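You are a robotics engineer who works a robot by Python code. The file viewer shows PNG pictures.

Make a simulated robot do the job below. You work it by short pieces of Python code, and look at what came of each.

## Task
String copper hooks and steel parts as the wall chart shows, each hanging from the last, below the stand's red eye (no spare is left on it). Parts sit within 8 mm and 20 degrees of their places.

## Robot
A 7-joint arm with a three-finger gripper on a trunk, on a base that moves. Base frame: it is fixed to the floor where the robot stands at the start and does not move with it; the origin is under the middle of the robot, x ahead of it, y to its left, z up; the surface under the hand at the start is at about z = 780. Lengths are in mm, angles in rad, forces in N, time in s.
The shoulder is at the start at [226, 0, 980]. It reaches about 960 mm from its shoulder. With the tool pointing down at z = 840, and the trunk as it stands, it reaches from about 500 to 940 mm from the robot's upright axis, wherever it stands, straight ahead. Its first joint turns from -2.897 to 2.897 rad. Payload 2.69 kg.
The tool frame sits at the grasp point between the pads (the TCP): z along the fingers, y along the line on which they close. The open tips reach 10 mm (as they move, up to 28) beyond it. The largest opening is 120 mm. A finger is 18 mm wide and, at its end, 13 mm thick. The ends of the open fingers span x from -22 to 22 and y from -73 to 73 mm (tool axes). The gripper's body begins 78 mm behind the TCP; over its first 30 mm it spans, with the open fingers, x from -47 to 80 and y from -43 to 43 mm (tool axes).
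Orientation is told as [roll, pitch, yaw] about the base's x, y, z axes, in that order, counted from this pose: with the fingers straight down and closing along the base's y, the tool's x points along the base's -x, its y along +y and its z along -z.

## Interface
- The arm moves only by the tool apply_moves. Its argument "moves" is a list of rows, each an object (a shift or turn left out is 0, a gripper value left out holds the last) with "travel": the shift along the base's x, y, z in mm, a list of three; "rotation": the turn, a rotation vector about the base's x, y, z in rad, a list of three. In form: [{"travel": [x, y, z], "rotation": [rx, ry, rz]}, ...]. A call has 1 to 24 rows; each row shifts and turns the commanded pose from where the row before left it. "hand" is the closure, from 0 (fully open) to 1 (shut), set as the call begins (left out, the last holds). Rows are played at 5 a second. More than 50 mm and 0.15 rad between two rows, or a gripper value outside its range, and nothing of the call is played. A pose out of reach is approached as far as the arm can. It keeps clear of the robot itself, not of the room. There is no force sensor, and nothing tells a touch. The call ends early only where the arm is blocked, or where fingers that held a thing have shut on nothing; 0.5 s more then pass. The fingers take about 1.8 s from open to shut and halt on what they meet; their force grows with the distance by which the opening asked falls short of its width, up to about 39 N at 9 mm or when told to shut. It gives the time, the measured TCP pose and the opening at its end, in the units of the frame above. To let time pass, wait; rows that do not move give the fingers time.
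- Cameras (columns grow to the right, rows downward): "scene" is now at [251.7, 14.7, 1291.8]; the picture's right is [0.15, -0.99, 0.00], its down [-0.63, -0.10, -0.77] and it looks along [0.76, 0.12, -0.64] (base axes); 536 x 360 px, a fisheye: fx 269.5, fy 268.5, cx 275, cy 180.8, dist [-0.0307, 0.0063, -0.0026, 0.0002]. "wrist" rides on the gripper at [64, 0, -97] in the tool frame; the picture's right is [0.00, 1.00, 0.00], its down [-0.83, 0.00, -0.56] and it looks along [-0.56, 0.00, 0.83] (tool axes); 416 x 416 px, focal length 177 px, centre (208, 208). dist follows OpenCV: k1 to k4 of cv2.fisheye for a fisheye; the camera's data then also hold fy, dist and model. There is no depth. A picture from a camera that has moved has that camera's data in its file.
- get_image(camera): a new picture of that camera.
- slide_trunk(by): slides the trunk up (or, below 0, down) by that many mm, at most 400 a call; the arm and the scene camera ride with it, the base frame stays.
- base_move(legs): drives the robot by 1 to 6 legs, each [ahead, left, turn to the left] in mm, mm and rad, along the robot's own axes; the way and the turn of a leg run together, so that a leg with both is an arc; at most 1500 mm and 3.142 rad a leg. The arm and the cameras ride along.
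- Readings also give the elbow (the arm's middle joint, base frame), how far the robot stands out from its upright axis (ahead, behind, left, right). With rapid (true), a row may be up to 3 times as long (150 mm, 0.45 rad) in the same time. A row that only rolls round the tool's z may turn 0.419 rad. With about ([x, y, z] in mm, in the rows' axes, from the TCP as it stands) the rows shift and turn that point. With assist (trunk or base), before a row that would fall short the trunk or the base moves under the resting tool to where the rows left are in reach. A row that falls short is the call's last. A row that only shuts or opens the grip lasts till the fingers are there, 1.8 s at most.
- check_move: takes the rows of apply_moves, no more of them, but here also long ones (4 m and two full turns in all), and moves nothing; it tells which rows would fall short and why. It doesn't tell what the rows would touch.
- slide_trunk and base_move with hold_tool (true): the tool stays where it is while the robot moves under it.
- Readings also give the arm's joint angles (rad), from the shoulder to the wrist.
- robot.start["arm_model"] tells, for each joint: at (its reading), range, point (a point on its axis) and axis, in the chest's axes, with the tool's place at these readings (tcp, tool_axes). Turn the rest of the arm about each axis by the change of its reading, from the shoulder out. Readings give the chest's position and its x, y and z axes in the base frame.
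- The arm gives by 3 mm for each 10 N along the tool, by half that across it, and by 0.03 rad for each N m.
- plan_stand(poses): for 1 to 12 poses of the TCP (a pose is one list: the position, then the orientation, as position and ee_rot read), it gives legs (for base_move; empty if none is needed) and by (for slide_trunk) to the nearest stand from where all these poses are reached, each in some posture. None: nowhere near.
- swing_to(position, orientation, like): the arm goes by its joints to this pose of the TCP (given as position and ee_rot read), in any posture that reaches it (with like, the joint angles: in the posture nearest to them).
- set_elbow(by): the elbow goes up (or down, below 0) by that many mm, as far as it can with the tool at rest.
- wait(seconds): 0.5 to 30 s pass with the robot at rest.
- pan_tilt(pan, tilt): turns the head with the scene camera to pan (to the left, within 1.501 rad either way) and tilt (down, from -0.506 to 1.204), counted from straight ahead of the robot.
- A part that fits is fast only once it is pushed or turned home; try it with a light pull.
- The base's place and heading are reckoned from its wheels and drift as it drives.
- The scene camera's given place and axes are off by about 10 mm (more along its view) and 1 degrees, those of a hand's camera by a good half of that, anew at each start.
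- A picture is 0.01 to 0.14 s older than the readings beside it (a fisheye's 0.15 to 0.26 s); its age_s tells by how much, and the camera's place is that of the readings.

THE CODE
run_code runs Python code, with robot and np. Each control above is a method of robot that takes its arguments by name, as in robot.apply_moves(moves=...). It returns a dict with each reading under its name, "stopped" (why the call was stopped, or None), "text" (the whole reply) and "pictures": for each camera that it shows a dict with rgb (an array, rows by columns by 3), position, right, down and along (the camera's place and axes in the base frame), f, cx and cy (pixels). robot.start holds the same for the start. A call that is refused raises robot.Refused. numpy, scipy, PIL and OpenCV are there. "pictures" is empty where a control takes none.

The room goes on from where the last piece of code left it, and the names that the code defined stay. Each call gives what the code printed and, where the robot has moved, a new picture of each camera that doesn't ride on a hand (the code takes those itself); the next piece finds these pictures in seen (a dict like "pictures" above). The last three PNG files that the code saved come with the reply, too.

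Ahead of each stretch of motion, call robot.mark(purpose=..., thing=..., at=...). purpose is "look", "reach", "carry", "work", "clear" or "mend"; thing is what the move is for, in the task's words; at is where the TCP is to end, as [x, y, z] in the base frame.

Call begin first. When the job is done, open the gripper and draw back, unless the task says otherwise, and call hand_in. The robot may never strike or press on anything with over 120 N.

Request:
begin()

```text
The code runs in /workdir/runs/start0.
t: 0.0
position: [497.3, -159.6, 999.6]
ee_rot: [0.0, 0.0, -0.001]
grip_width: 119.9
joint angles: [1.649, 1.806, -0.92, 2.145, 2.159, -1.948, 0.691]
elbow: [228.7, -343.3, 1082.1]
trunk travel left (down, up): [-557.0, 56.0]
robot x, y, heading: [1.7, 3.5, 0.002]
stands out: [549.0, 306.0, 306.0, 421.0]
chest position: [125.3, 1.4, 980.0]
chest axes: [[1.0, 0.0, 0.0], [0.0, 1.0, 0.0], [0.0, 0.0, 1.0]]
head pan, tilt: [0.154, 0.693]
at 0 s; pictures: scene
```

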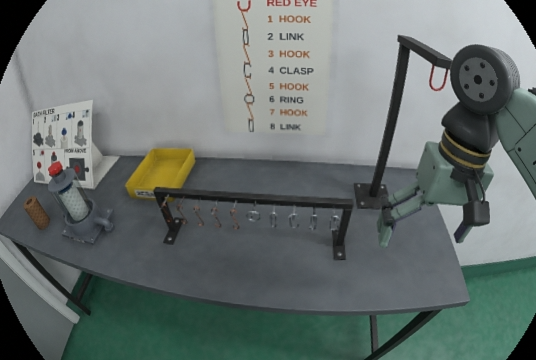

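```python
from PIL import Image
import cv2
print(robot.start.keys())
print(robot.start['text'])
print(robot.start['arm_model'])
s=robot.get_image(camera='scene'); w=robot.get_image(camera='wrist')
print(s['text'])
p=s['pictures']['scene']; print({k:v for k,v in p.items() if k!='rgb'})
pw=w['pictures']['wrist']; print({k:v for k,v in pw.items() if k!='rgb'})
Image.fromarray(p['rgb']).resize((1608,1080),Image.LANCZOS).save('s0.png')
Image.fromarray(pw['rgb']).resize((832,832),Image.LANCZOS).save('w0.png')
```

```text
dict_keys(['stopped', 'text', 't', 'position', 'ee_rot', 'grip_width', 'joint angles', 'elbow', 'trunk travel left (down, up)', 'robot x, y, heading', 'stands out', 'chest position', 'chest axes', 'head pan, tilt', 'pictures', 'arm_model'])
t: 0.0
position: [497.3, -159.6, 999.6]
ee_rot: [0.0, 0.0, -0.001]
grip_width: 119.9
joint angles: [1.649, 1.806, -0.92, 2.145, 2.159, -1.948, 0.691]
elbow: [228.7, -343.3, 1082.1]
trunk travel left (down, up): [-557.0, 56.0]
robot x, y, heading: [1.7, 3.5, 0.002]
stands out: [549.0, 306.0, 306.0, 421.0]
chest position: [125.3, 1.4, 980.0]
chest axes: [[1.0, 0.0, 0.0], [0.0, 1.0, 0.0], [0.0, 0.0, 1.0]]
head pan, tilt: [0.154, 0.693]
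{'at': [1.64969, 1.80589, -0.91944, 2.14466, 2.15862, -1.94796, 0.69045], 'range': [[-2.86234, 2.86234], [-1.15192, 2.16421], [-2.56563, 2.56563], [0.03491, 2.56563], [-2.86234, 2.86234], [-2.00713, 2.00713], [-3.00197, 3.00197]], 'point': [[100.0, 0.0, 100.0], [100.0, 0.0, 0.0], [91.7, -104.7, 25.2], [100.8, -346.3, 104.6], [196.5, -305.3, 165.3], [372.0, -160.4, 255.6], [372.0, -160.4, 185.6]], 'axis': [[0.0, 0.0, -1.0], [-0.9969, 0.0788, 0.0], [-0.0766, -0.9695, 0.2329], [-0.5897, 0.2324, 0.7734], [0.7168, 0.5919, 0.3687], [0.6367, -0.7711, 0.0002], [0.0004, 0.0001, -1.0]], 'slides': [False, False, False, False, False, False, False], 'tcp': [372.1, -160.4, 20.2], 'tool_axes': [[-1.0, 0.0002, -0.0004], [0.0002, 1.0, 0.0001], [0.0004, 0.0001, -1.0]]}
taken
{'position': array([ 251.7,   14.7, 1291.8]), 'right': array([ 0.1525, -0.9883,  0.    ]), 'down': array([-0.6312, -0.0974, -0.7694]), 'along': array([ 0.7605,  0.1173, -0.6387]), 'f': 269.5, 'cx': 275.0, 'cy': 180.8, 'fy': 268.5, 'dist': array([-0.0307,  0.0063, -0.0026,  0.0002]), 'model': 'fisheye', 'age_s': 0.186}
{'position': array([ 434.5, -160.7, 1096.5]), 'right': array([-5.8e-03,  1.0e+00, -6.0e-04]), 'down': array([0.8302, 0.0052, 0.5575]), 'along': array([ 0.5575,  0.0027, -0.8302]), 'f': 177.3, 'cx': 208.0, 'cy': 208.0, 'age_s': 0.039}
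at 0 s; pictures: s0.png, w0.png
```

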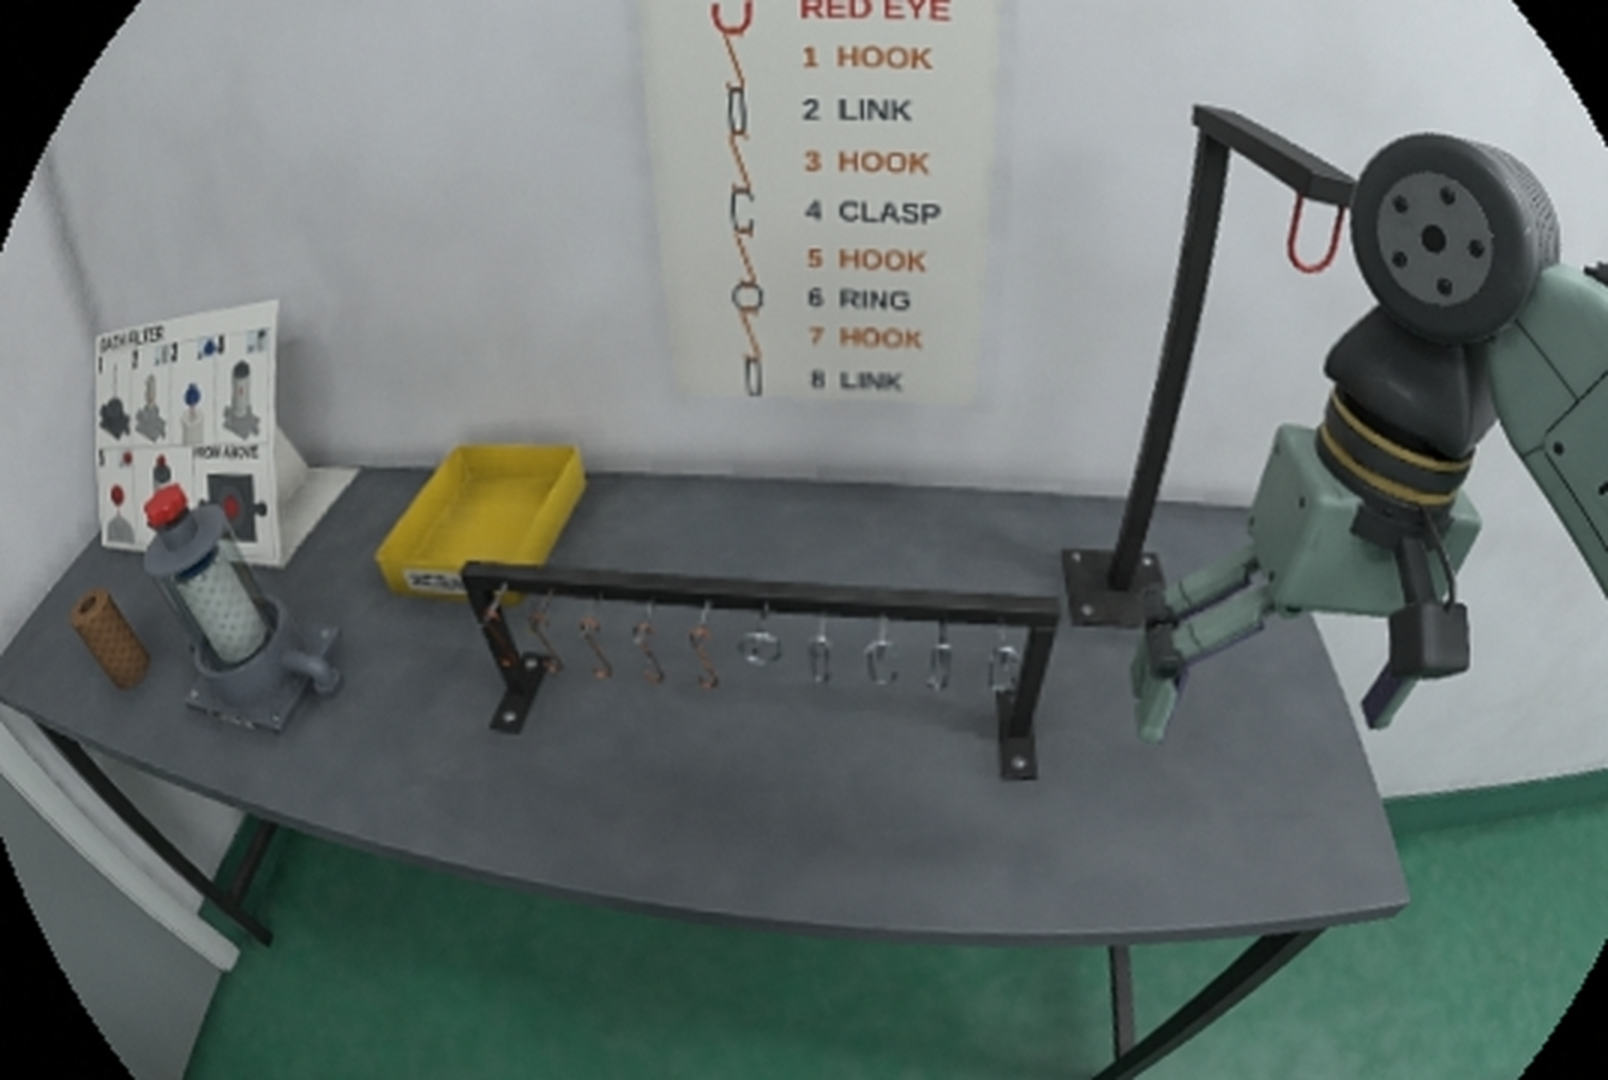

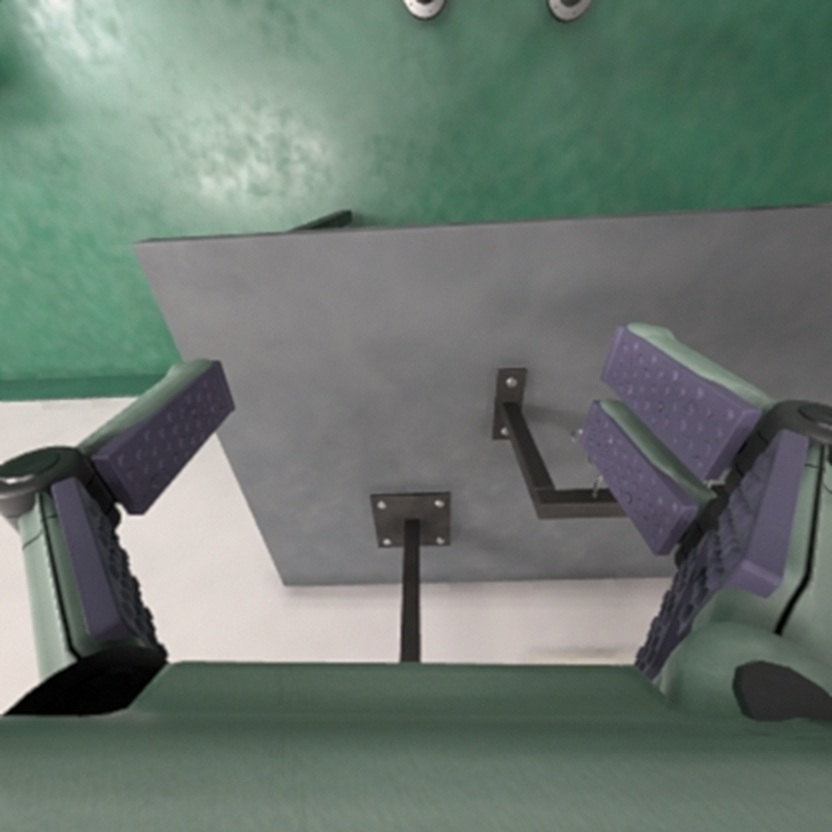

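```python
def grab(cam,n=6):
    ps=[robot.get_image(camera=cam)['pictures'][cam] for _ in range(n)]
    p=dict(ps[-1]); p['rgb']=np.clip(np.mean([q['rgb'].astype(float) for q in ps],0),0,255)
    return p
def crop(p,x0,y0,x1,y1,s,name,gain=1.0,grid=0):
    im=np.clip(p['rgb'][y0:y1,x0:x1].astype(np.float32)*gain,0,255)
    im=np.clip(cv2.resize(im,None,fx=s,fy=s,interpolation=cv2.INTER_CUBIC),0,255).astype(np.uint8).copy()
    if grid:
        for x in range((x0//grid+1)*grid,x1,grid):
            X=int((x-x0+0.5)*s); cv2.line(im,(X,0),(X,8),(255,255,0),1); cv2.putText(im,str(x),(X-12,20),0,0.4,(255,255,0),1)
        for y in range((y0//grid+1)*grid,y1,grid):
            Y=int((y-y0+0.5)*s); cv2.line(im,(0,Y),(8,Y),(255,255,0),1); cv2.putText(im,str(y),(10,Y+4),0,0.4,(255,255,0),1)
    Image.fromarray(im).save(name); return im
S0=grab('scene',10)
print(np.std(S0['rgb']-p['rgb']))
crop(S0,145,175,265,255,12,'a.png',1.4,10)
crop(S0,240,185,360,265,12,'b.png',1.4,10)
crop(S0,210,0,340,140,8,'c.png',1.2,10)
```

```text
0.8174657375906684
at 0 s; pictures: a.png, b.png, c.png
```

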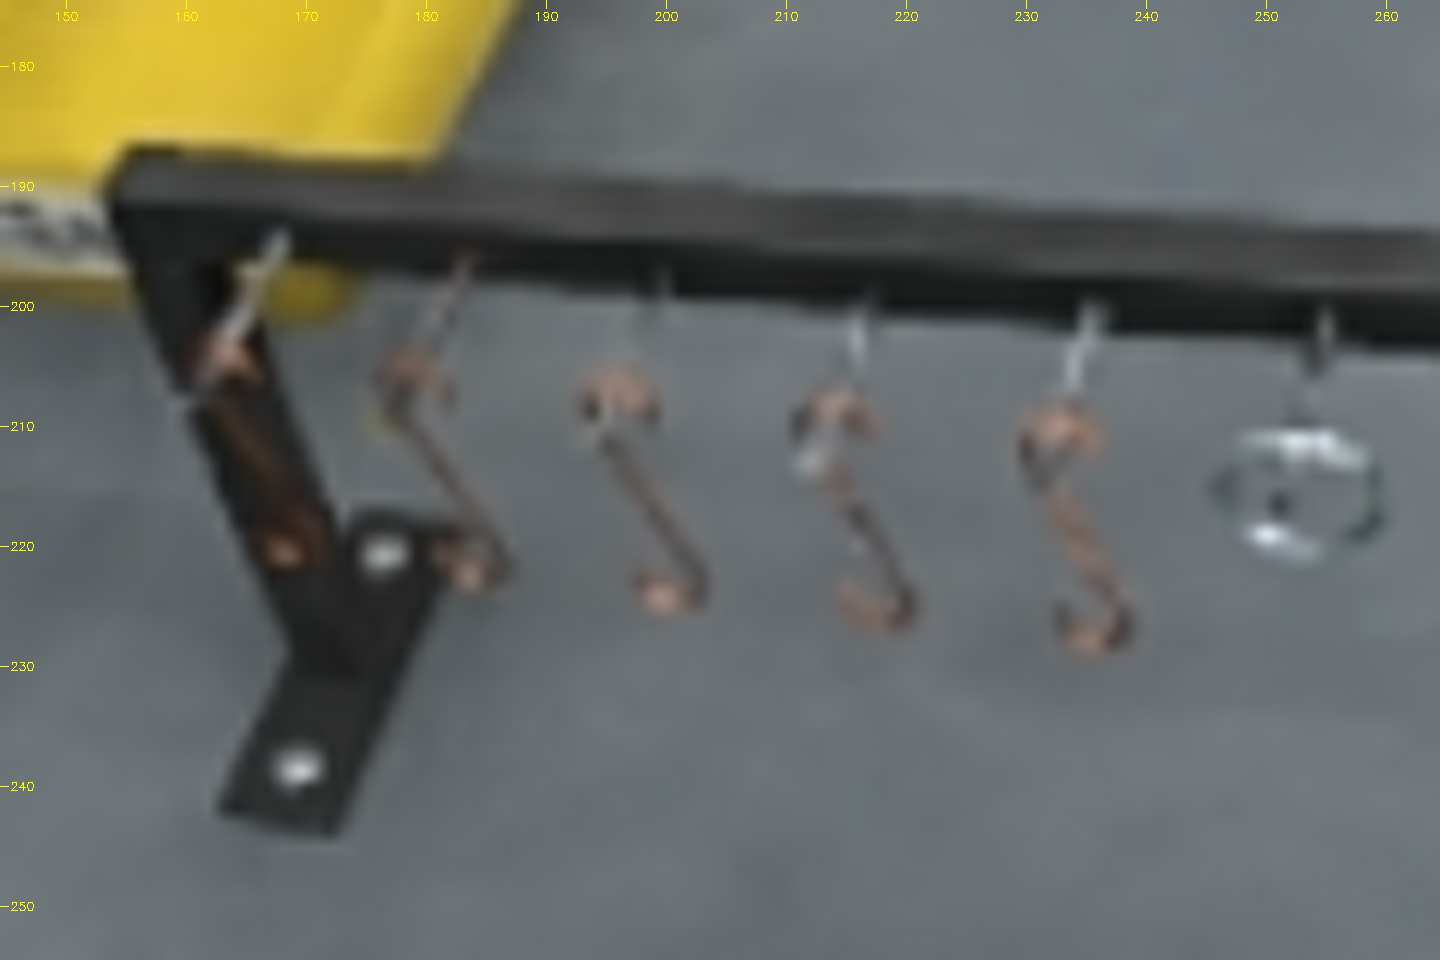

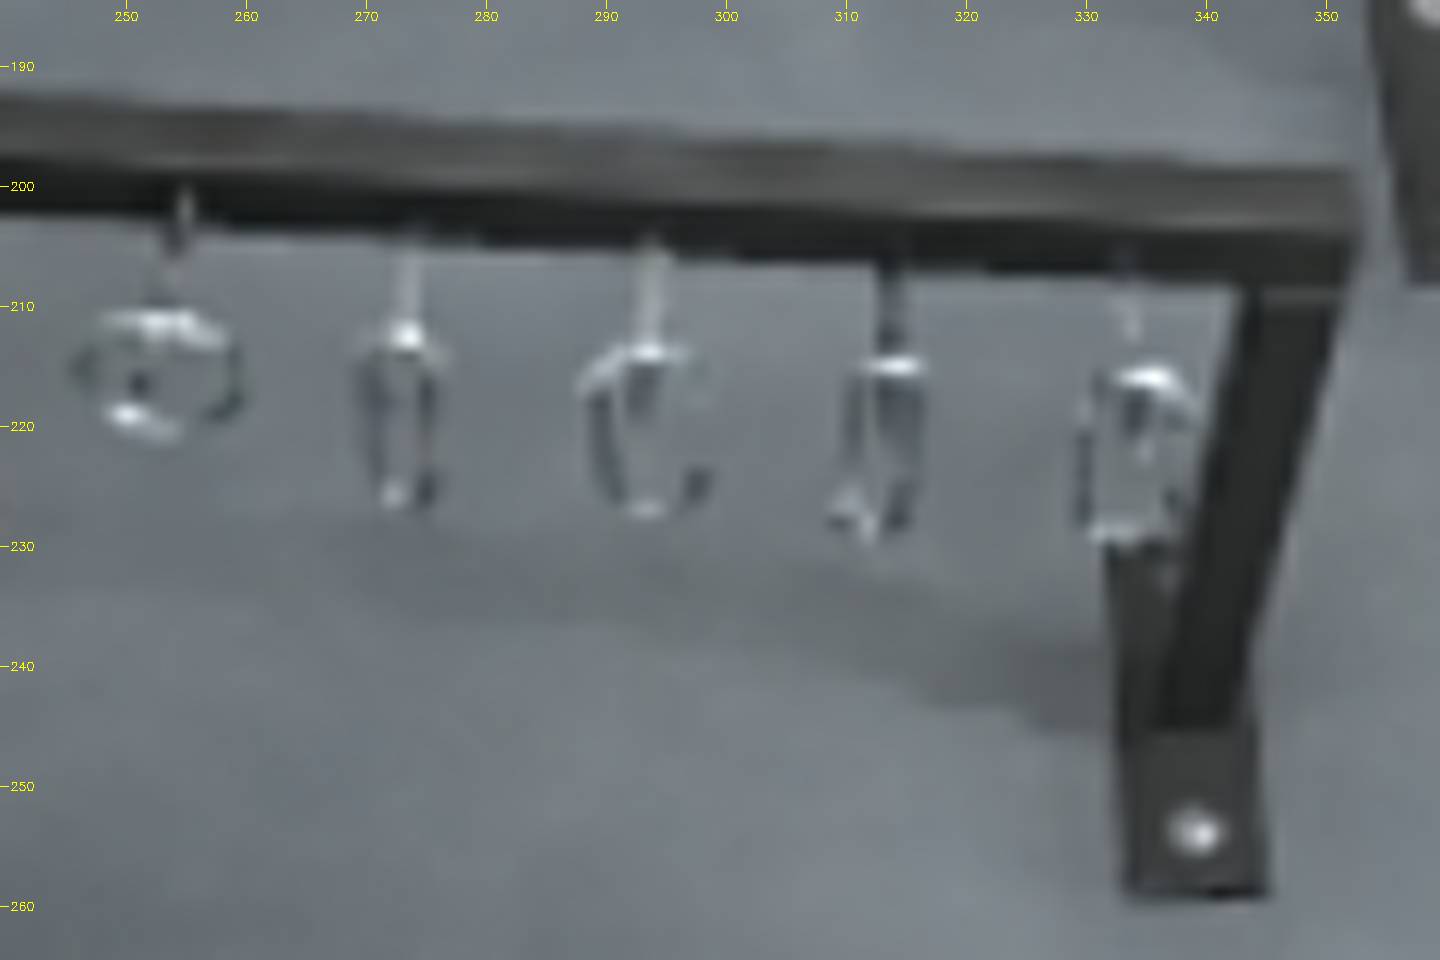

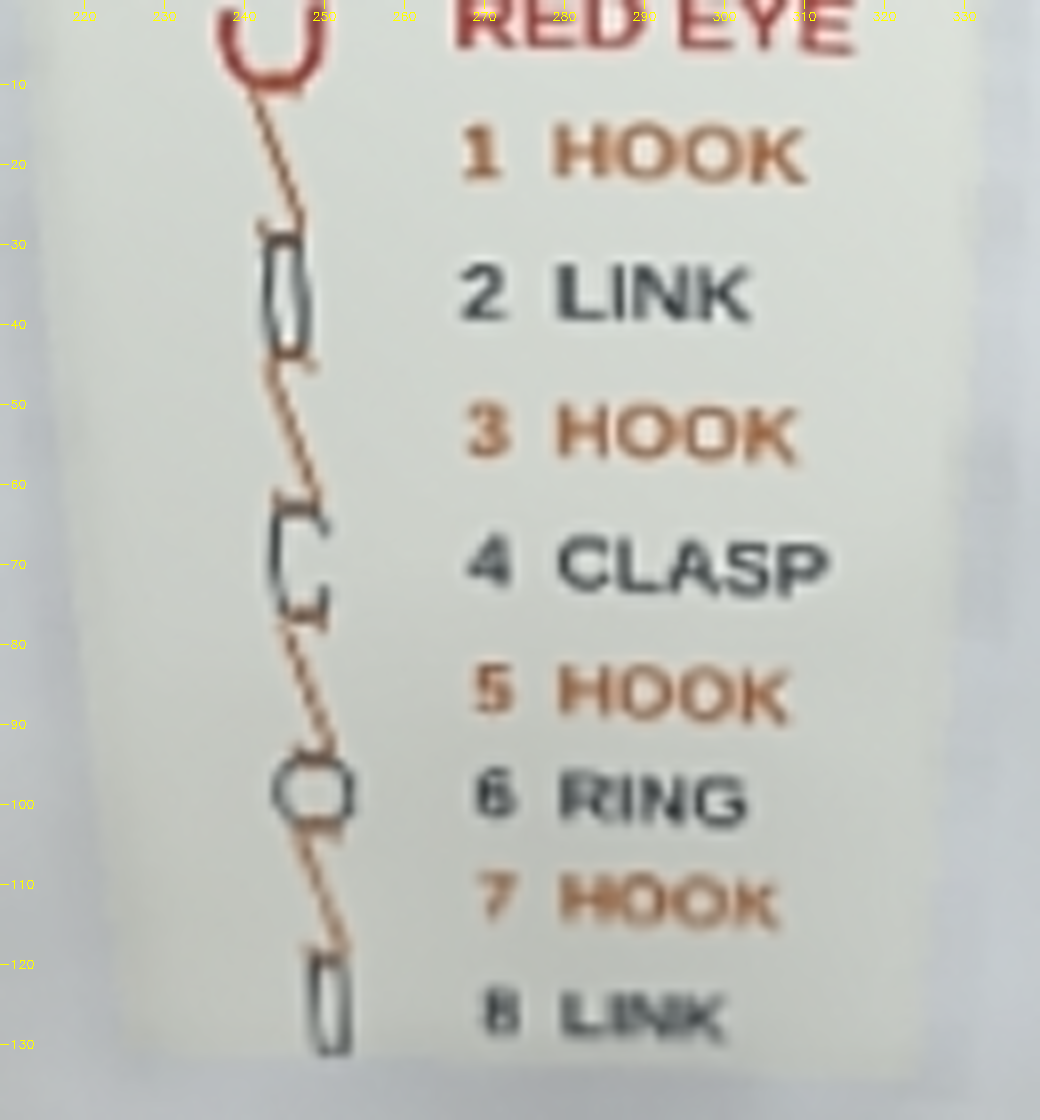

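```python
from scipy.spatial.transform import Rotation as Rot
np.set_printoptions(precision=3,suppress=True,linewidth=150)
def ray(p,u,v):
    if p.get('model')=='fisheye':
        x=(u-p['cx'])/p['f']; y=(v-p['cy'])/p['fy']; td=np.hypot(x,y); t=td; k=p['dist']
        for _ in range(20): t=td/(1+k[0]*t**2+k[1]*t**4+k[2]*t**6+k[3]*t**8)
        d=np.array([x/max(td,1e-9)*np.sin(t),y/max(td,1e-9)*np.sin(t),np.cos(t)])
    else:
        d=np.array([(u-p['cx'])/p['f'],(v-p['cy'])/p['f'],1.]); d/=np.linalg.norm(d)
    return np.array(p['position'],float), d[0]*np.array(p['right'])+d[1]*np.array(p['down'])+d[2]*np.array(p['along'])
def proj(p,P):
    P=np.asarray(P,float); D=P-np.array(p['position'])
    x=D@np.array(p['right']); y=D@np.array(p['down']); z=D@np.array(p['along'])
    if p.get('model')=='fisheye':
        r=np.hypot(x,y)+1e-9; t=np.arctan2(r,z); k=p['dist']; td=t*(1+k[0]*t**2+k[1]*t**4+k[2]*t**6+k[3]*t**8)
        return np.stack([p['cx']+p['f']*td*x/r,p['cy']+p['fy']*td*y/r],-1)
    return np.stack([p['cx']+p['f']*x/z,p['cy']+p['f']*y/z],-1)
def onplane(p,u,v,ax,val):
    o,d=ray(p,u,v); return o+d*(val-o[ax])/d[ax]
def tri(obs):
    A=np.zeros((3,3)); b=np.zeros(3)
    for p,u,v in obs:
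        o,d=ray(p,u,v); M=np.eye(3)-np.outer(d,d); A+=M; b+=M@o
    X=np.linalg.solve(A,b); return X,[np.round(proj(p,X)-[u,v],1) for p,u,v in obs]
W0=grab('wrist',6)
for n,(u,v) in dict(rl_front=(169.3,238.5),rl_back=(176.5,220.7),rr_front=(339,253.8),s1=(358.5,185.5),s2=(383,186.5),s3=(362,203),corner=(469,301),edge=(300,311),edge2=(100,275),back=(300,162)).items():
    print(n,onplane(S0,u,v,2,780))
for n,(u,v) in dict(rr_front=(255.5,191),rr_back=(252.5,215.5),s_a=(190.5,252.5),s_b=(219.5,251.5),s_c=(193.5,270.7),s_d=(220,270),corner=(67.5,120.5),bc=(142,292)).items():
    print(n,onplane(W0,u,v,2,780))
crop(S0,385,20,475,110,11,'a.png',1.2,10)
crop(W0,170,170,330,290,8,'b.png',1.2,10)
```

```text
rl_front [595.78  336.139 780.   ]
rl_back [657.011 341.408 780.   ]
rr_front [620.333 -78.922 780.   ]
s1 [ 877.491 -143.615  780.   ]
s2 [ 884.542 -223.974  780.   ]
s3 [ 801.536 -147.693  780.   ]
corner [ 490.709 -411.256  780.   ]
edge [466.162  -2.586 780.   ]
edge2 [437.81 476.67 780.  ]
back [968.873  42.735 780.   ]
rr_front [605.082 -63.972 780.   ]
rr_back [666.417 -61.091 780.   ]
s_a [ 785.954 -204.124  780.   ]
s_b [ 781.74  -129.282  780.   ]
s_c [ 860.284 -199.322  780.   ]
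s_d [ 856.684 -124.73   780.   ]
corner [ 478.151 -387.666  780.   ]
bc [ 967.541 -366.025  780.   ]
at 0 s; pictures: a.png, b.png
```

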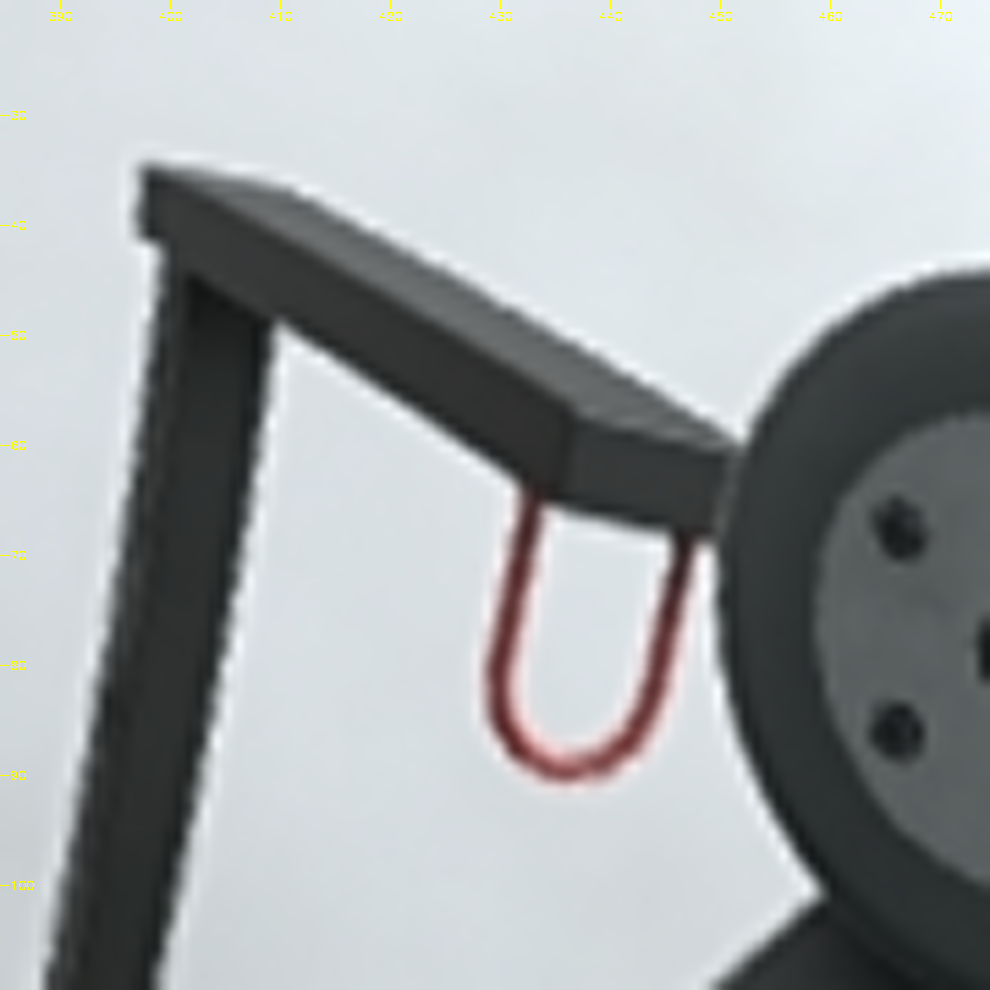

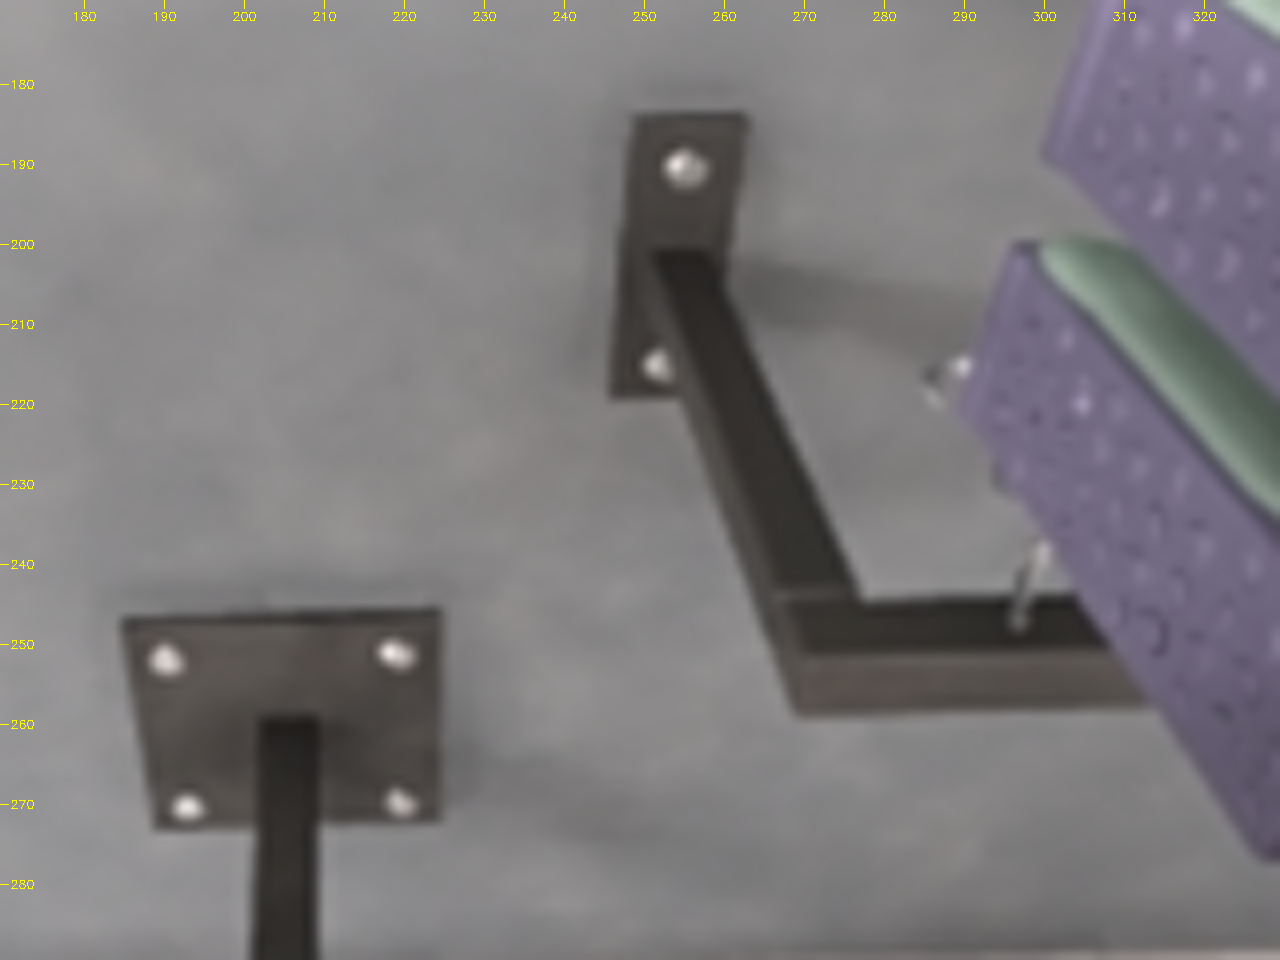

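```python
print('rack top corner', tri([(S0,352,203.7),(W0,269.5,251.3)]))
print('rr screw', tri([(S0,339,253.8),(W0,255.3,190.5)]))
print('stand screws', tri([(S0,358.5,185.5),(W0,219.5,270)]),tri([(S0,383,186.5),(W0,193,270.4)]),tri([(S0,362,203),(W0,219,251.2)]))
print('peg root', tri([(S0,333.3,206.5),(W0,296.7,247.7)]))
print(onplane(W0,269.5,251.3,0,626))
# parts
for n,(u,v),(u2,v2) in [('h1',(163.5,203.5),(168,221)),('h2',(179,205),(184,223)),('h3',(196,206.5),(200,224.5)),('h4',(214,208),(217.5,226.5)),('h5',(233,209.5),(235.5,228)),('ring',(253,211.3),(253,220.3)),('l1',(273.5,212.3),(273.5,226.5)),('c1',(293.5,213.7),(293.5,227)),('l2',(314,215),(312,228.7)),('c2',(335,216),(333,229.5))]:
    T=onplane(S0,u,v,2,925); B=onplane(S0,u2,v2,0,T[0]); print(n,T,B)
T=onplane(S0,397.5,34.5,0,840); print('arm back',T)
E=onplane(S0,436.5,57,2,T[2]); print('arm front',E)
print('eye',onplane(S0,436,89.7,0,E[0]+10),onplane(S0,430,80,0,E[0]+10),onplane(S0,444.5,80,0,E[0]+10))
```

```text
rack top corner (array([621.624, -76.492, 934.156]), [array([-0.5,  3.4]), array([0.2, 5.1])])
rr screw (array([589.815, -73.313, 815.223]), [array([0.4, 1.9]), array([0.7, 2.3])])
stand screws (array([ 827.105, -130.475,  811.539]), [array([-0.8,  2.6]), array([-0.6,  3.1])]) (array([ 816.557, -198.268,  823.13 ]), [array([-1.1,  3.2]), array([-1. ,  3.9])]) (array([ 752.008, -134.03 ,  816.099]), [array([-0.5,  2.8]), array([-0.2,  3.3])])
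peg root (array([614.772, -40.403, 931.295]), [array([-0.3,  2.5]), array([0.2, 3.6])])
[626.    -72.092 921.159]
h1 [580.958 297.537 925.   ] [580.958 303.855 869.652]
h2 [583.351 261.328 925.   ] [583.351 264.299 869.512]
h3 [585.963 223.91  925.   ] [585.963 226.785 870.173]
h4 [588.55  186.272 925.   ] [588.55  187.893 869.333]
h5 [591.084 148.209 925.   ] [591.084 149.198 869.82 ]
ring [592.768 109.293 925.   ] [592.768 110.822 899.122]
l1 [596.274  70.691 925.   ] [596.274  70.856 883.718]
c1 [598.243  33.171 925.   ] [598.243  31.277 886.731]
l2 [600.269  -5.31  925.   ] [600.269  -5.495 884.998]
c2 [602.875 -45.27  925.   ] [602.875 -47.574 885.577]
arm back [ 840.    -157.638 1236.069]
arm front [ 628.434 -161.015 1236.069]
eye [ 638.434 -177.029 1182.192] [ 638.434 -162.691 1195.736] [ 638.434 -187.998 1201.34 ]
at 0 s; pictures: none, as the robot has not moved
```

```python
from scipy.optimize import least_squares
AM=robot.start['arm_model']; q0=np.array(AM['at']); QR=np.array(AM['range'])
AP=np.array(AM['point']); AX=np.array(AM['axis']); AX/=np.linalg.norm(AX,axis=1)[:,None]
R0=np.diag([-1.,1,-1])
def fk(q,full=False):
    R=np.eye(3); t=np.zeros(3); pts=[]
    for i in range(7):
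        pts.append(R@AP[i]+t)
        Ri=Rot.from_rotvec(AX[i]*(q[i]-q0[i])).as_matrix(); ti=AP[i]-Ri@AP[i]
        t=R@ti+t; R=R@Ri
    P=R@np.array(AM['tcp'])+t; RR=R@np.array(AM['tool_axes']).T
    return (P,RR,np.array(pts)) if full else (P,RR)
def rpy2R(r): return Rot.from_euler('xyz',r).as_matrix()@R0
def R2rpy(R): return Rot.from_matrix(R@R0.T).as_euler('xyz')
def Rlev(yaw=0,pitch=0,roll=0):
    # degrees; level hand, camera on top; pitch>0 points down; roll about tool z
    B=np.array([[0,0,1.],[0,-1,0],[1,0,0]])
    return Rot.from_euler('z',yaw,degrees=True).as_matrix()@Rot.from_euler('y',pitch,degrees=True).as_matrix()@B@Rot.from_euler('z',roll,degrees=True).as_matrix()
def ik(P,R,qs,w=0.5):
    def f(q):
        p,r=fk(q); return np.r_[p-P,200*Rot.from_matrix(r@R.T).as_rotvec(),w*(q-qs)]
    s=least_squares(f,np.clip(qs,QR[:,0]+1e-3,QR[:,1]-1e-3),bounds=(QR[:,0],QR[:,1]))
    return s.x,np.linalg.norm(s.fun[:6])
import warnings; warnings.filterwarnings('ignore')
poses=[([565,270,890],Rlev(-20,1)),([570,150,890],Rlev(0,1)),([575,-5,890],Rlev(0,1)),([500,100,920],Rlev(0,1)),([640,-190,1160],Rlev(80,1)),([640,-190,880],Rlev(80,1)),([615,-170,1090],Rlev(0,1)),([615,-170,850],Rlev(0,1)),([560,-170,1000],Rlev(0,1))]
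r=robot.plan_stand(poses=[list(map(float,list(P)+list(R2rpy(R)))) for P,R in poses]); print(r['text'])
rng=np.random.default_rng(0)
for bx,by,cz in [(-200,0,980),(-250,0,1030),(-150,-100,1030)]:
    print('base',bx,by,cz); C=np.array([125.3+bx,1.4+by,cz])
    for P,R in poses:
        W=np.array(P)-235*R[:,2]; print('  ',P,'wrist-shoulder',W-C-[100,0,0],round(np.linalg.norm(W-C-[100,0,0])))
for j4 in [0.1,1,1.5,2,2.3,2.56]:
    q=q0.copy(); q[3]=j4; print(j4,np.linalg.norm(fk(q,True)[2][5]-[100,0,0]))
```

```text
legs: [[-150.0, -150.0, 0.0]]
by: -100.0
base -200 0 980
   [565, 270, 890] wrist-shoulder [318.906 348.962 -85.899] 480
   [570, 150, 890] wrist-shoulder [309.736 148.6   -85.899] 354
   [575, -5, 890] wrist-shoulder [314.736  -6.4   -85.899] 326
   [500, 100, 920] wrist-shoulder [239.736  98.6   -55.899] 265
   [640, -190, 1160] wrist-shoulder [ 573.899 -422.795  184.101] 736
   [640, -190, 880] wrist-shoulder [ 573.899 -422.795  -95.899] 719
   [615, -170, 1090] wrist-shoulder [ 354.736 -171.4    114.101] 410
   [615, -170, 850] wrist-shoulder [ 354.736 -171.4   -125.899] 414
   [560, -170, 1000] wrist-shoulder [ 299.736 -171.4     24.101] 346
base -250 0 1030
   [565, 270, 890] wrist-shoulder [ 368.906  348.962 -135.899] 526
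   [570, 150, 890] wrist-shoulder [ 359.736  148.6   -135.899] 412
   [575, -5, 890] wrist-shoulder [ 364.736   -6.4   -135.899] 389
   [500, 100, 920] wrist-shoulder [ 289.736   98.6   -105.899] 324
   [640, -190, 1160] wrist-shoulder [ 623.899 -422.795  134.101] 765
   [640, -190, 880] wrist-shoulder [ 623.899 -422.795 -145.899] 768
   [615, -170, 1090] wrist-shoulder [ 404.736 -171.4     64.101] 444
   [615, -170, 850] wrist-shoulder [ 404.736 -171.4   -175.899] 473
   [560, -170, 1000] wrist-shoulder [ 349.736 -171.4    -25.899] 390
base -150 -100 1030
   [565, 270, 890] wrist-shoulder [ 268.906  448.962 -135.899] 541
   [570, 150, 890] wrist-shoulder [ 259.736  248.6   -135.899] 384
   [575, -5, 890] wrist-shoulder [ 264.736   93.6   -135.899] 312
   [500, 100, 920] wrist-shoulder [ 189.736  198.6   -105.899] 294
   [640, -190, 1160] wrist-shoulder [ 523.899 -322.795  134.101] 630
   [640, -190, 880] wrist-shoulder [ 523.899 -322.795 -145.899] 632
   [615, -170, 1090] wrist-shoulder [304.736 -71.4    64.101] 319
   [615, -170, 850] wrist-shoulder [ 304.736  -71.4   -175.899] 359
   [560, -170, 1000] wrist-shoulder [249.736 -71.4   -25.899] 261
0.1 722.744683891947
1 665.795476459381
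1.5 575.0049287146486
2 448.4633601608426
2.3 358.57225570469296
2.56 274.0753282374778
at 0 s; pictures: scene
```

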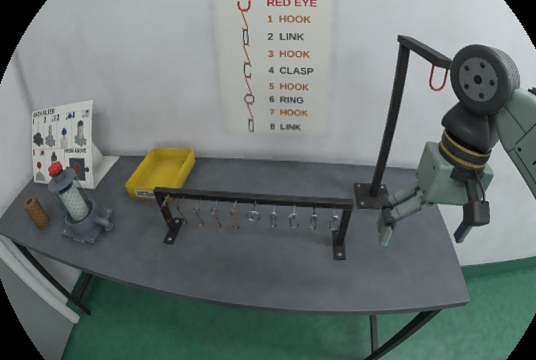

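```python
def path_ik(C,qs,way,n=6):
    out=[];q=qs
    for (P,R),(P2,R2) in zip(way[:-1],way[1:]):
        rv=Rot.from_matrix(R2@R.T).as_rotvec()
        for t in np.linspace(0,1,n+1)[1:]:
            q,e=ik(np.array(P)*(1-t)+np.array(P2)*t-C,Rot.from_rotvec(rv*t).as_matrix()@R,q)
        out.append((q,e,fk(q,True)[2][3]+C))
    return out
way=[([565,260,880],Rlev(3,0)),([510,260,900],Rlev(3,0)),([520,-100,1050],Rlev(35,0)),([600,-200,1150],Rlev(80,0)),([640,-190,1140],Rlev(80,0)),([630,-250,1140],Rlev(80,0)),([520,-150,1050],Rlev(35,0)),([510,70,890],Rlev(3,0)),([575,70,890],Rlev(3,0)),([520,-5,900],Rlev(3,0)),([560,-170,1000],Rlev(3,0)),([615,-170,850],Rlev(3,0))]
for bx,by,cz in [(-215,-120,980),(-215,-120,1030)]:
    C=np.array([125.3+bx,1.4+by,cz]); print(C)
    sols=[]
    for k in range(25):
        qs=q0.copy(); qs[4:]=rng.uniform(QR[4:,0],QR[4:,1]); qs[0]-=0.7
        q,e=ik(np.array(way[0][0])-C,way[0][1],qs,np.array([3,3,3,3,.1,.1,.1]))
        if e<1 and not any(np.abs(q-s)[4:].max()<1 for s in sols): sols.append(q)
    for q in sols:
        print('start',q,fk(q,True)[2][3]+C)
        for qq,e,el in path_ik(C,q,way): print('    ',qq,round(e,1),el.round())
```

```text
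[ -89.7 -118.6  980. ]
start [ 0.087  1.267 -1.595  1.825 -0.306 -1.681 -1.624] [ 355.28  -113.182  871.268]
     [ 0.06   1.274 -1.585  1.963 -0.308 -1.837 -1.673] 0.0 [ 356. -104.  874.]
     [ 1.536  1.675 -1.392  2.343  0.446 -0.218 -1.824] 0.0 [  57. -475. 1024.]
     [ 1.078  1.911 -1.626  1.077  0.305  1.389 -1.456] 0.0 [ 202. -401. 1098.]
     [ 0.928  1.877 -1.663  0.881  0.279  1.44  -1.446] 0.0 [ 245. -373. 1085.]
     [ 0.911  1.853 -1.676  0.686  0.267  1.616 -1.419] 0.0 [ 251. -371. 1077.]
     [ 1.643  1.726 -1.428  2.28   0.359 -0.038 -1.72 ] 0.0 [  19. -475. 1041.]
     [ 0.675  1.218 -1.738  2.388 -0.376 -1.662 -1.718] 0.0 [ 294. -301.  850.]
     [ 0.665  1.241 -1.677  2.216 -0.318 -1.498 -1.686] 0.0 [ 299. -301.  860.]
     [ 0.942  1.27  -1.756  2.471 -0.32  -1.485 -1.695] 0.0 [ 239. -375.  867.]
     [ 1.399  1.482 -1.47   2.415  0.109 -0.966 -1.733] 0.0 [ 106. -466.  951.]
     [ 1.344  1.171 -1.751  2.175 -0.346 -0.801 -1.69 ] 0.0 [ 118. -431.  834.]
start [-0.084  1.874 -2.103  1.825 -2.862  1.691  2.151] [ 355.507  -59.138 1070.322]
     [-0.098  1.913 -2.049  1.963 -2.806  1.828  2.149] 0.0 [ 350.  -54. 1085.]
     [ 1.26   0.982 -0.992  2.344 -2.022  0.823  0.233] 0.0 [ 133. -405.  796.]
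     [ 0.799  1.372 -0.547  1.077 -0.852  1.557 -0.872] 0.0 [ 274. -363.  938.]
     [ 0.712  1.434 -0.562  0.882 -0.87   1.585 -0.976] 0.0 [ 296. -340.  961.]
     [ 0.74   1.507 -0.541  0.687 -0.849  1.727 -1.048] 0.0 [ 289. -349.  987.]
     [ 1.197  0.829 -0.785  2.28  -1.866  0.99  -0.014] 0.0 [ 137. -372.  755.]
     [-1.773  1.55   1.86   2.388 -2.7    0.711 -1.85 ] 0.0 [-29. 241. 963.]
     [-1.592  1.545  1.822  2.217 -2.752  0.716 -1.853] 0.0 [ 37. 242. 962.]
     [-1.579  1.562  1.851  2.472 -2.801  0.974 -1.771] 0.0 [ 41. 242. 967.]
     [ 0.76   0.505 -0.602  2.416 -2.862  1.21   0.187] 0.1 [ 169. -242.  679.]
     [-0.178  0.159  0.373  2.176 -2.799  0.798 -0.304] 0.0 [ 101. -115.  630.]
start [-1.787  1.115  1.476  1.826 -1.004 -0.197  3.002] [-25.126 206.231 824.768]
     [-1.949  1.187  1.528  1.963 -1.082 -0.183  2.998] 0.0 [-80. 205. 847.]
     [-0.591  1.03   1.036  2.344  0.523 -2.007  2.407] 0.0 [291.  33. 810.]
     [ 0.316  1.334  0.39   1.077  1.491 -2.007  2.42 ] 0.0 [ 346. -242.  927.]
     [ 0.323  1.394  0.353  0.882  1.441 -1.955  2.276] 0.0 [ 348. -245.  949.]
     [ 0.447  1.477  0.335  0.686  1.467 -2.007  2.186] 0.0 [ 331. -285.  979.]
     [ 0.129  0.666  0.385  2.28   1.008 -1.652  2.823] 0.0 [ 255. -163.  717.]
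     [-1.873  0.491  1.452  2.388 -0.502 -0.759  3.002] 0.0 [ -8.  57. 665.]
     [-1.562  0.562  1.265  2.217 -0.392 -0.718  2.891] 0.0 [ 46.  82. 681.]
     [-1.683  0.369  1.444  2.471 -0.236 -0.892  2.919] 0.0 [ 30.  18. 646.]
     [-0.758  0.77   1.062  2.416  0.164 -1.414  2.452] 0.0 [222.  40. 734.]
     [-0.978  0.456  1.339  2.175  0.438 -0.938  2.398] 0.0 [131.  -0. 660.]
start [ 0.087  1.266 -1.595  1.825  2.835  1.682  1.517] [ 355.261 -113.24   871.206]
     [ 0.06   1.274 -1.585  1.963  2.834  1.838  1.468] 0.0 [ 356. -104.  874.]
     [-0.873  2.164  1.589  2.344  2.529  1.946 -2.017] 0.0 [ 229.   88. 1181.]
     [ 0.283  2.164  2.566  0.741  1.949  2.007 -1.662] 55.8 [ 307. -225. 1157.]
     [ 0.245  2.164  2.566  0.807  1.962  2.007 -1.71 ] 19.1 [ 311. -214. 1157.]
     [ 0.337  2.164  2.566  0.788  1.947  2.007 -1.703] 30.9 [ 301. -241. 1157.]
     [-0.72   2.164  1.612  2.288  2.479  2.007 -2.025] 5.2 [ 259.   52. 1180.]
     [-1.389  0.147  0.838  2.389  2.515  0.959  0.27 ] 0.0 [ 50. -48. 627.]
     [-1.243  0.321  0.836  2.217  2.635  0.839  0.102] 0.0 [ 79.   2. 646.]
     [-1.225  0.107  0.898  2.472  2.804  0.971  0.108] 0.0 [ 57. -71. 624.]
     [ 1.375  2.164 -1.814  2.405  2.862  0.963  2.349] 14.4 [ 103. -409. 1174.]
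     [ 1.043  1.909 -2.185  2.175  2.698  1.133  2.35 ] 0.0 [ 210. -403. 1080.]
[ -89.7 -118.6 1030. ]
start [ 1.34  -1.094 -1.562  1.779 -0.961 -0.088  3.002] [-28.557 200.761 864.585]
     [ 1.177 -1.152 -1.511  1.926 -1.017 -0.09   3.002] 1.1 [-83. 198. 882.]
     [ 2.502 -0.87  -2.015  2.364  0.649 -1.909  2.391] 0.0 [258.  26. 809.]
     [ 2.862 -1.152 -2.071  1.717  1.069 -2.007  2.395] 102.5 [342. -56. 899.]
     [ 2.862 -1.152 -2.077  1.651  0.998 -2.007  2.309] 103.1 [342. -56. 899.]
     [ 2.862 -1.152 -1.988  1.716  1.002 -2.007  2.313] 133.4 [341. -57. 897.]
     [ 2.728 -0.802 -2.116  2.3    0.812 -1.908  2.474] 0.0 [271. -37. 793.]
     [ 1.122 -0.683 -1.4    2.335 -0.277 -0.532  2.702] 0.0 [-55.  97. 747.]
     [ 1.419 -0.653 -1.609  2.168 -0.227 -0.548  2.679] 0.0 [ 12. 104. 745.]
     [ 1.22  -0.522 -1.355  2.42  -0.068 -0.703  2.685] 0.0 [-17.  56. 714.]
     [ 2.262 -0.643 -1.921  2.413  0.271 -1.286  2.442] 0.0 [180.  34. 749.]
     [ 2.017 -0.379 -1.648  2.112  0.543 -0.81   2.338] 0.0 [101. -11. 697.]
start [ 0.092  1.173 -1.641  1.778  2.737  1.645  1.555] [ 343.052 -113.908  888.167]
     [ 0.073  1.172 -1.643  1.922  2.727  1.797  1.497] 0.0 [ 343. -108.  888.]
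     [ 1.534  1.877 -1.633  2.364  2.381  0.319  2.532] 0.0 [  58. -461. 1136.]
     [ 1.026  1.487 -1.075  1.147  2.756 -1.377  1.988] 0.0 [ 224. -410. 1016.]
     [ 0.902  1.513 -1.086  0.959  2.745 -1.425  1.93 ] 0.0 [ 258. -382. 1026.]
     [ 0.908  1.544 -1.071  0.786  2.76  -1.588  1.897] 0.0 [ 256. -384. 1037.]
     [ 1.637  1.662 -1.55   2.3    2.504  0.069  2.291] 0.0 [  22. -479. 1063.]
     [ 0.59   1.464 -1.976  2.335  2.816  1.75   1.785] 0.0 [ 325. -290.  978.]
     [ 0.592  1.484 -1.931  2.168  2.862  1.574  1.815] 0.0 [ 325. -291.  986.]
     [ 0.83   1.551 -2.011  2.42   2.794  1.589  1.841] 0.0 [ 276. -363. 1008.]
     [ 1.253  2.164 -1.965  2.412  2.862  1.082  2.368] 1.7 [ 137. -399. 1220.]
     [ 1.016  1.786 -2.255  2.112  2.599  1.164  2.34 ] 0.0 [ 221. -407. 1085.]
start [-0.159  1.839 -2.234  1.778 -2.862  1.691  2.266] [ 354.403  -35.34  1104.315]
     [-0.173  1.878 -2.184  1.922 -2.81   1.83   2.265] 0.0 [ 349.  -30. 1120.]
     [ 0.967  0.554 -0.672  2.364 -2.078  1.12  -0.106] 0.0 [ 149. -281.  738.]
     [ 0.719  1.22  -0.368  1.147 -1.044  1.642 -0.852] 0.0 [ 282. -339.  937.]
     [ 0.651  1.288 -0.383  0.96  -1.065  1.649 -0.963] 0.0 [ 301. -323.  961.]
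     [ 0.698  1.362 -0.362  0.787 -1.042  1.769 -1.034] 0.0 [ 293. -340.  987.]
     [ 0.939  0.534 -0.501  2.3   -1.943  1.199 -0.234] 0.0 [ 148. -278.  736.]
     [-1.901  1.091  1.847  2.335 -2.862  0.533 -1.282] 0.0 [-60. 190. 856.]
     [-1.684  1.095  1.746  2.168 -2.862  0.56  -1.325] 0.0 [  9. 201. 860.]
     [-1.732  1.051  1.859  2.42  -2.807  0.78  -1.268] 0.0 [ -6. 190. 843.]
     [-0.818  0.559  1.136  2.413 -2.862  1.261 -0.609] 0.0 [173.   8. 733.]
     [-1.054  0.237  1.345  2.112 -2.644  0.739 -0.626] 0.0 [ 86. -55. 682.]
start [ 0.091  1.174 -1.642  1.777 -0.404 -1.645 -1.586] [ 343.188 -113.838  888.487]
     [ 0.072  1.174 -1.643  1.922 -0.414 -1.797 -1.643] 0.0 [ 343. -107.  888.]
     [ 1.536  1.609 -1.522  2.364  0.09  -0.219 -1.6  ] 0.0 [  58. -477. 1046.]
     [ 1.102  1.754 -1.507  1.147  0.111  1.339 -1.435] 0.0 [ 201. -418. 1098.]
     [ 0.962  1.737 -1.533  0.959  0.093  1.39  -1.443] 0.0 [ 242. -390. 1091.]
     [ 0.959  1.73  -1.538  0.787  0.089  1.56  -1.435] 0.0 [ 243. -389. 1088.]
     [ 1.635  1.616 -1.53   2.3    0.064 -0.055 -1.574] 0.0 [  22. -480. 1048.]
     [ 0.739  1.051 -1.834  2.335 -0.55  -1.563 -1.753] 0.0 [ 261. -301.  843.]
     [ 0.704  1.083 -1.74   2.168 -0.474 -1.419 -1.714] 0.0 [ 273. -296.  856.]
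     [ 0.997  1.132 -1.877  2.42  -0.489 -1.404 -1.712] 0.0 [ 213. -370.  867.]
     [ 1.416  1.409 -1.609  2.413 -0.068 -0.944 -1.688] 0.0 [ 100. -464.  971.]
     [ 1.363  1.102 -1.845  2.112 -0.51  -0.755 -1.608] 0.0 [ 109. -422.  859.]
at 0 s; pictures: none, as the robot has not moved
```

```python
robot.mark(purpose='reach',thing='copper hook',at=[282,-290,1000])
r=robot.base_move(legs=[[-215,-130,0]]); print(r['text'])
robot.mark(purpose='look',thing='wall chart',at=[282,-290,1000])
r=robot.pan_tilt(pan=0.154,tilt=0.40); print(r['text'])
S1=grab('scene',8); W1=grab('wrist',4); st1=r
crop(S1,150,20,400,290,4,'a.png',1.2,20)
```

```text
t: 2.1
position: [282.2, -293.3, 998.9]
ee_rot: [0.0, 0.0, 0.001]
grip_width: 119.9
joint angles: [1.649, 1.806, -0.92, 2.145, 2.159, -1.948, 0.691]
elbow: [11.4, -479.9, 1083.9]
trunk travel left (down, up): [-557.0, 56.0]
robot x, y, heading: [-217.2, -133.6, 0.002]
stands out: [549.0, 306.0, 306.0, 421.0]
chest position: [-90.3, -134.9, 980.3]
chest axes: [[1.0, 0.0019, 0.0], [-0.0019, 1.0, 0.0001], [0.0, -0.0001, 1.0]]
head pan, tilt: [0.154, 0.693]
t: 3.3
position: [281.7, -293.4, 998.9]
ee_rot: [0.0, 0.0, 0.001]
grip_width: 119.9
joint angles: [1.649, 1.806, -0.92, 2.145, 2.159, -1.948, 0.691]
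elbow: [9.6, -483.5, 1083.9]
trunk travel left (down, up): [-557.0, 56.0]
robot x, y, heading: [-217.6, -133.8, 0.002]
stands out: [549.0, 306.0, 306.0, 421.0]
chest position: [-90.7, -135.1, 980.3]
chest axes: [[1.0, 0.002, 0.0], [-0.002, 1.0, 0.0], [0.0, 0.0, 1.0]]
head pan, tilt: [0.154, 0.401]
at 3 s; pictures: scene, a.png
```

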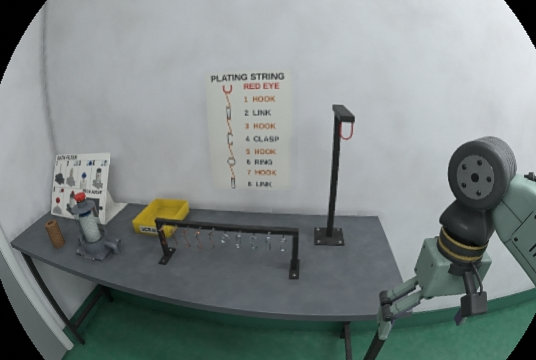

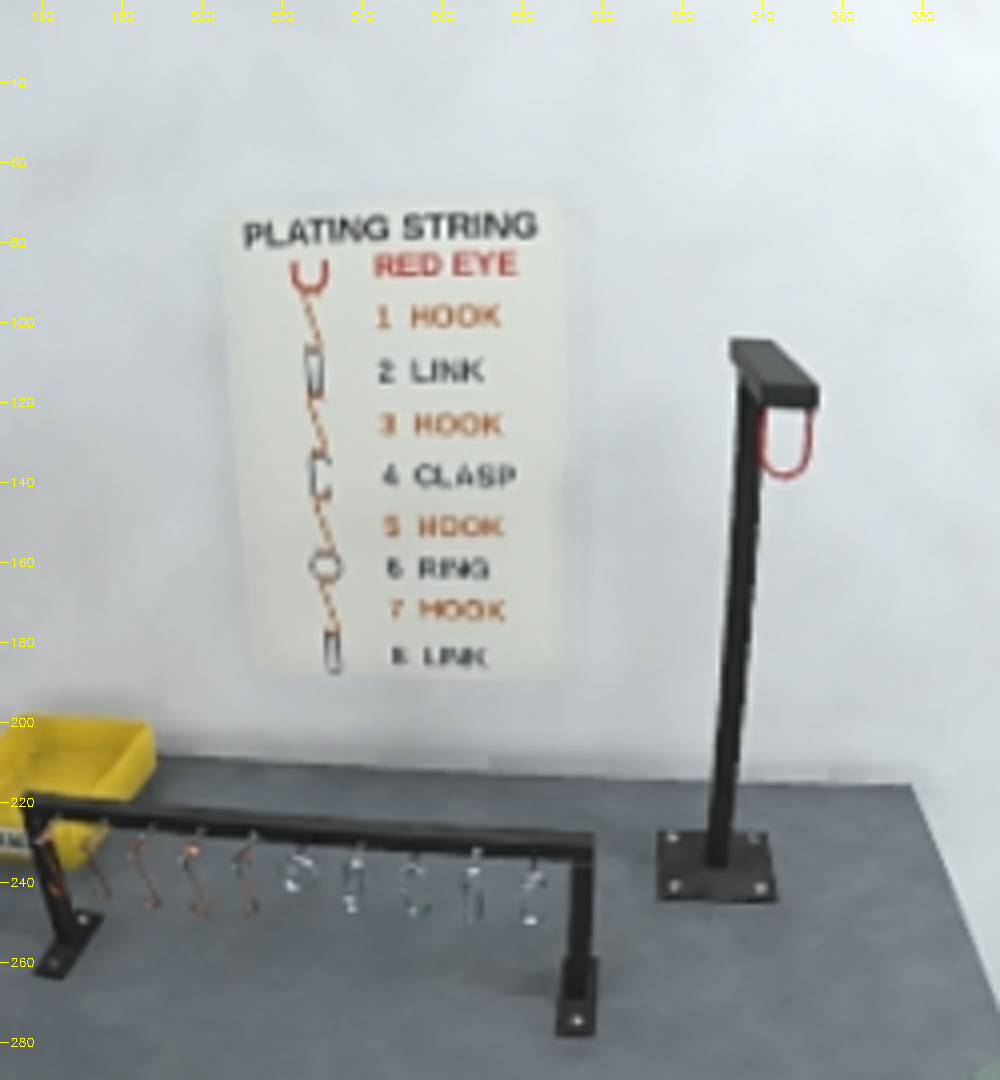

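```python
print(tri([(S0,436,89.7),(S1,346,138.8)]), tri([(S0,339,253.8),(S1,293.7,274.5)]), tri([(S0,352,203.7),(S1,297.7,230.5)]))
C=np.array(st1['chest position']); qc=np.array(st1['joint angles'])
for Pt,Rt in [([450,90,910],Rlev(3,0)),([450,90,910],Rlev(15,0)),([470,100,905],Rlev(15,0))]:
    qt,e=ik(np.array(Pt)-C,Rt,np.array([0.6,1.6,-1.57,2.3,0,-1.7,-1.57])); print(qt,e,fk(qt,True)[2][3]+C)
for t in np.linspace(0,1,11):
    P,R=fk(qc*(1-t)+qt*t); print((P+C).round(),R[:,2])
```

```text
(array([ 663.001, -188.997, 1174.715]), [array([-0.2,  0.3]), array([ 0.1, -0.2])]) (array([621.553, -80.078, 780.557]), [array([ 0.5, -0.5]), array([-0.4,  0.4])]) (array([650.243, -83.158, 918.055]), [array([ 0.4, -0.6]), array([-0.3,  0.4])])
[ 0.441  1.494 -1.791  2.469 -0.187 -1.991 -1.488] 0.0009308244538235992 [ 348.077 -256.915  944.892]
[ 0.62   1.525 -1.824  2.547 -0.225 -1.683 -1.468] 0.0009124597650077853 [ 321.519 -316.036  954.932]
[ 0.602  1.516 -1.819  2.479 -0.224 -1.635 -1.462] 0.0008829118775845892 [ 324.566 -310.2    951.84 ]
[ 281. -295. 1000.] [-0.  0. -1.]
[ 330. -300.  968.] [ 0.082 -0.132 -0.988]
[ 376. -295.  941.] [ 0.186 -0.25  -0.95 ]
[ 421. -280.  920.] [ 0.31  -0.342 -0.887]
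[ 462. -254.  905.] [ 0.451 -0.395 -0.8  ]
[ 496. -216.  895.] [ 0.6   -0.401 -0.692]
[ 521. -165.  890.] [ 0.743 -0.355 -0.567]
[ 534. -105.  889.] [ 0.865 -0.255 -0.431]
[530. -37. 892.] [ 0.951 -0.11  -0.289]
[509.  33. 897.] [ 0.987  0.067 -0.144]
[470. 100. 905.] [ 0.966  0.259 -0.   ]
at 3 s; pictures: none, as the robot has not moved
```

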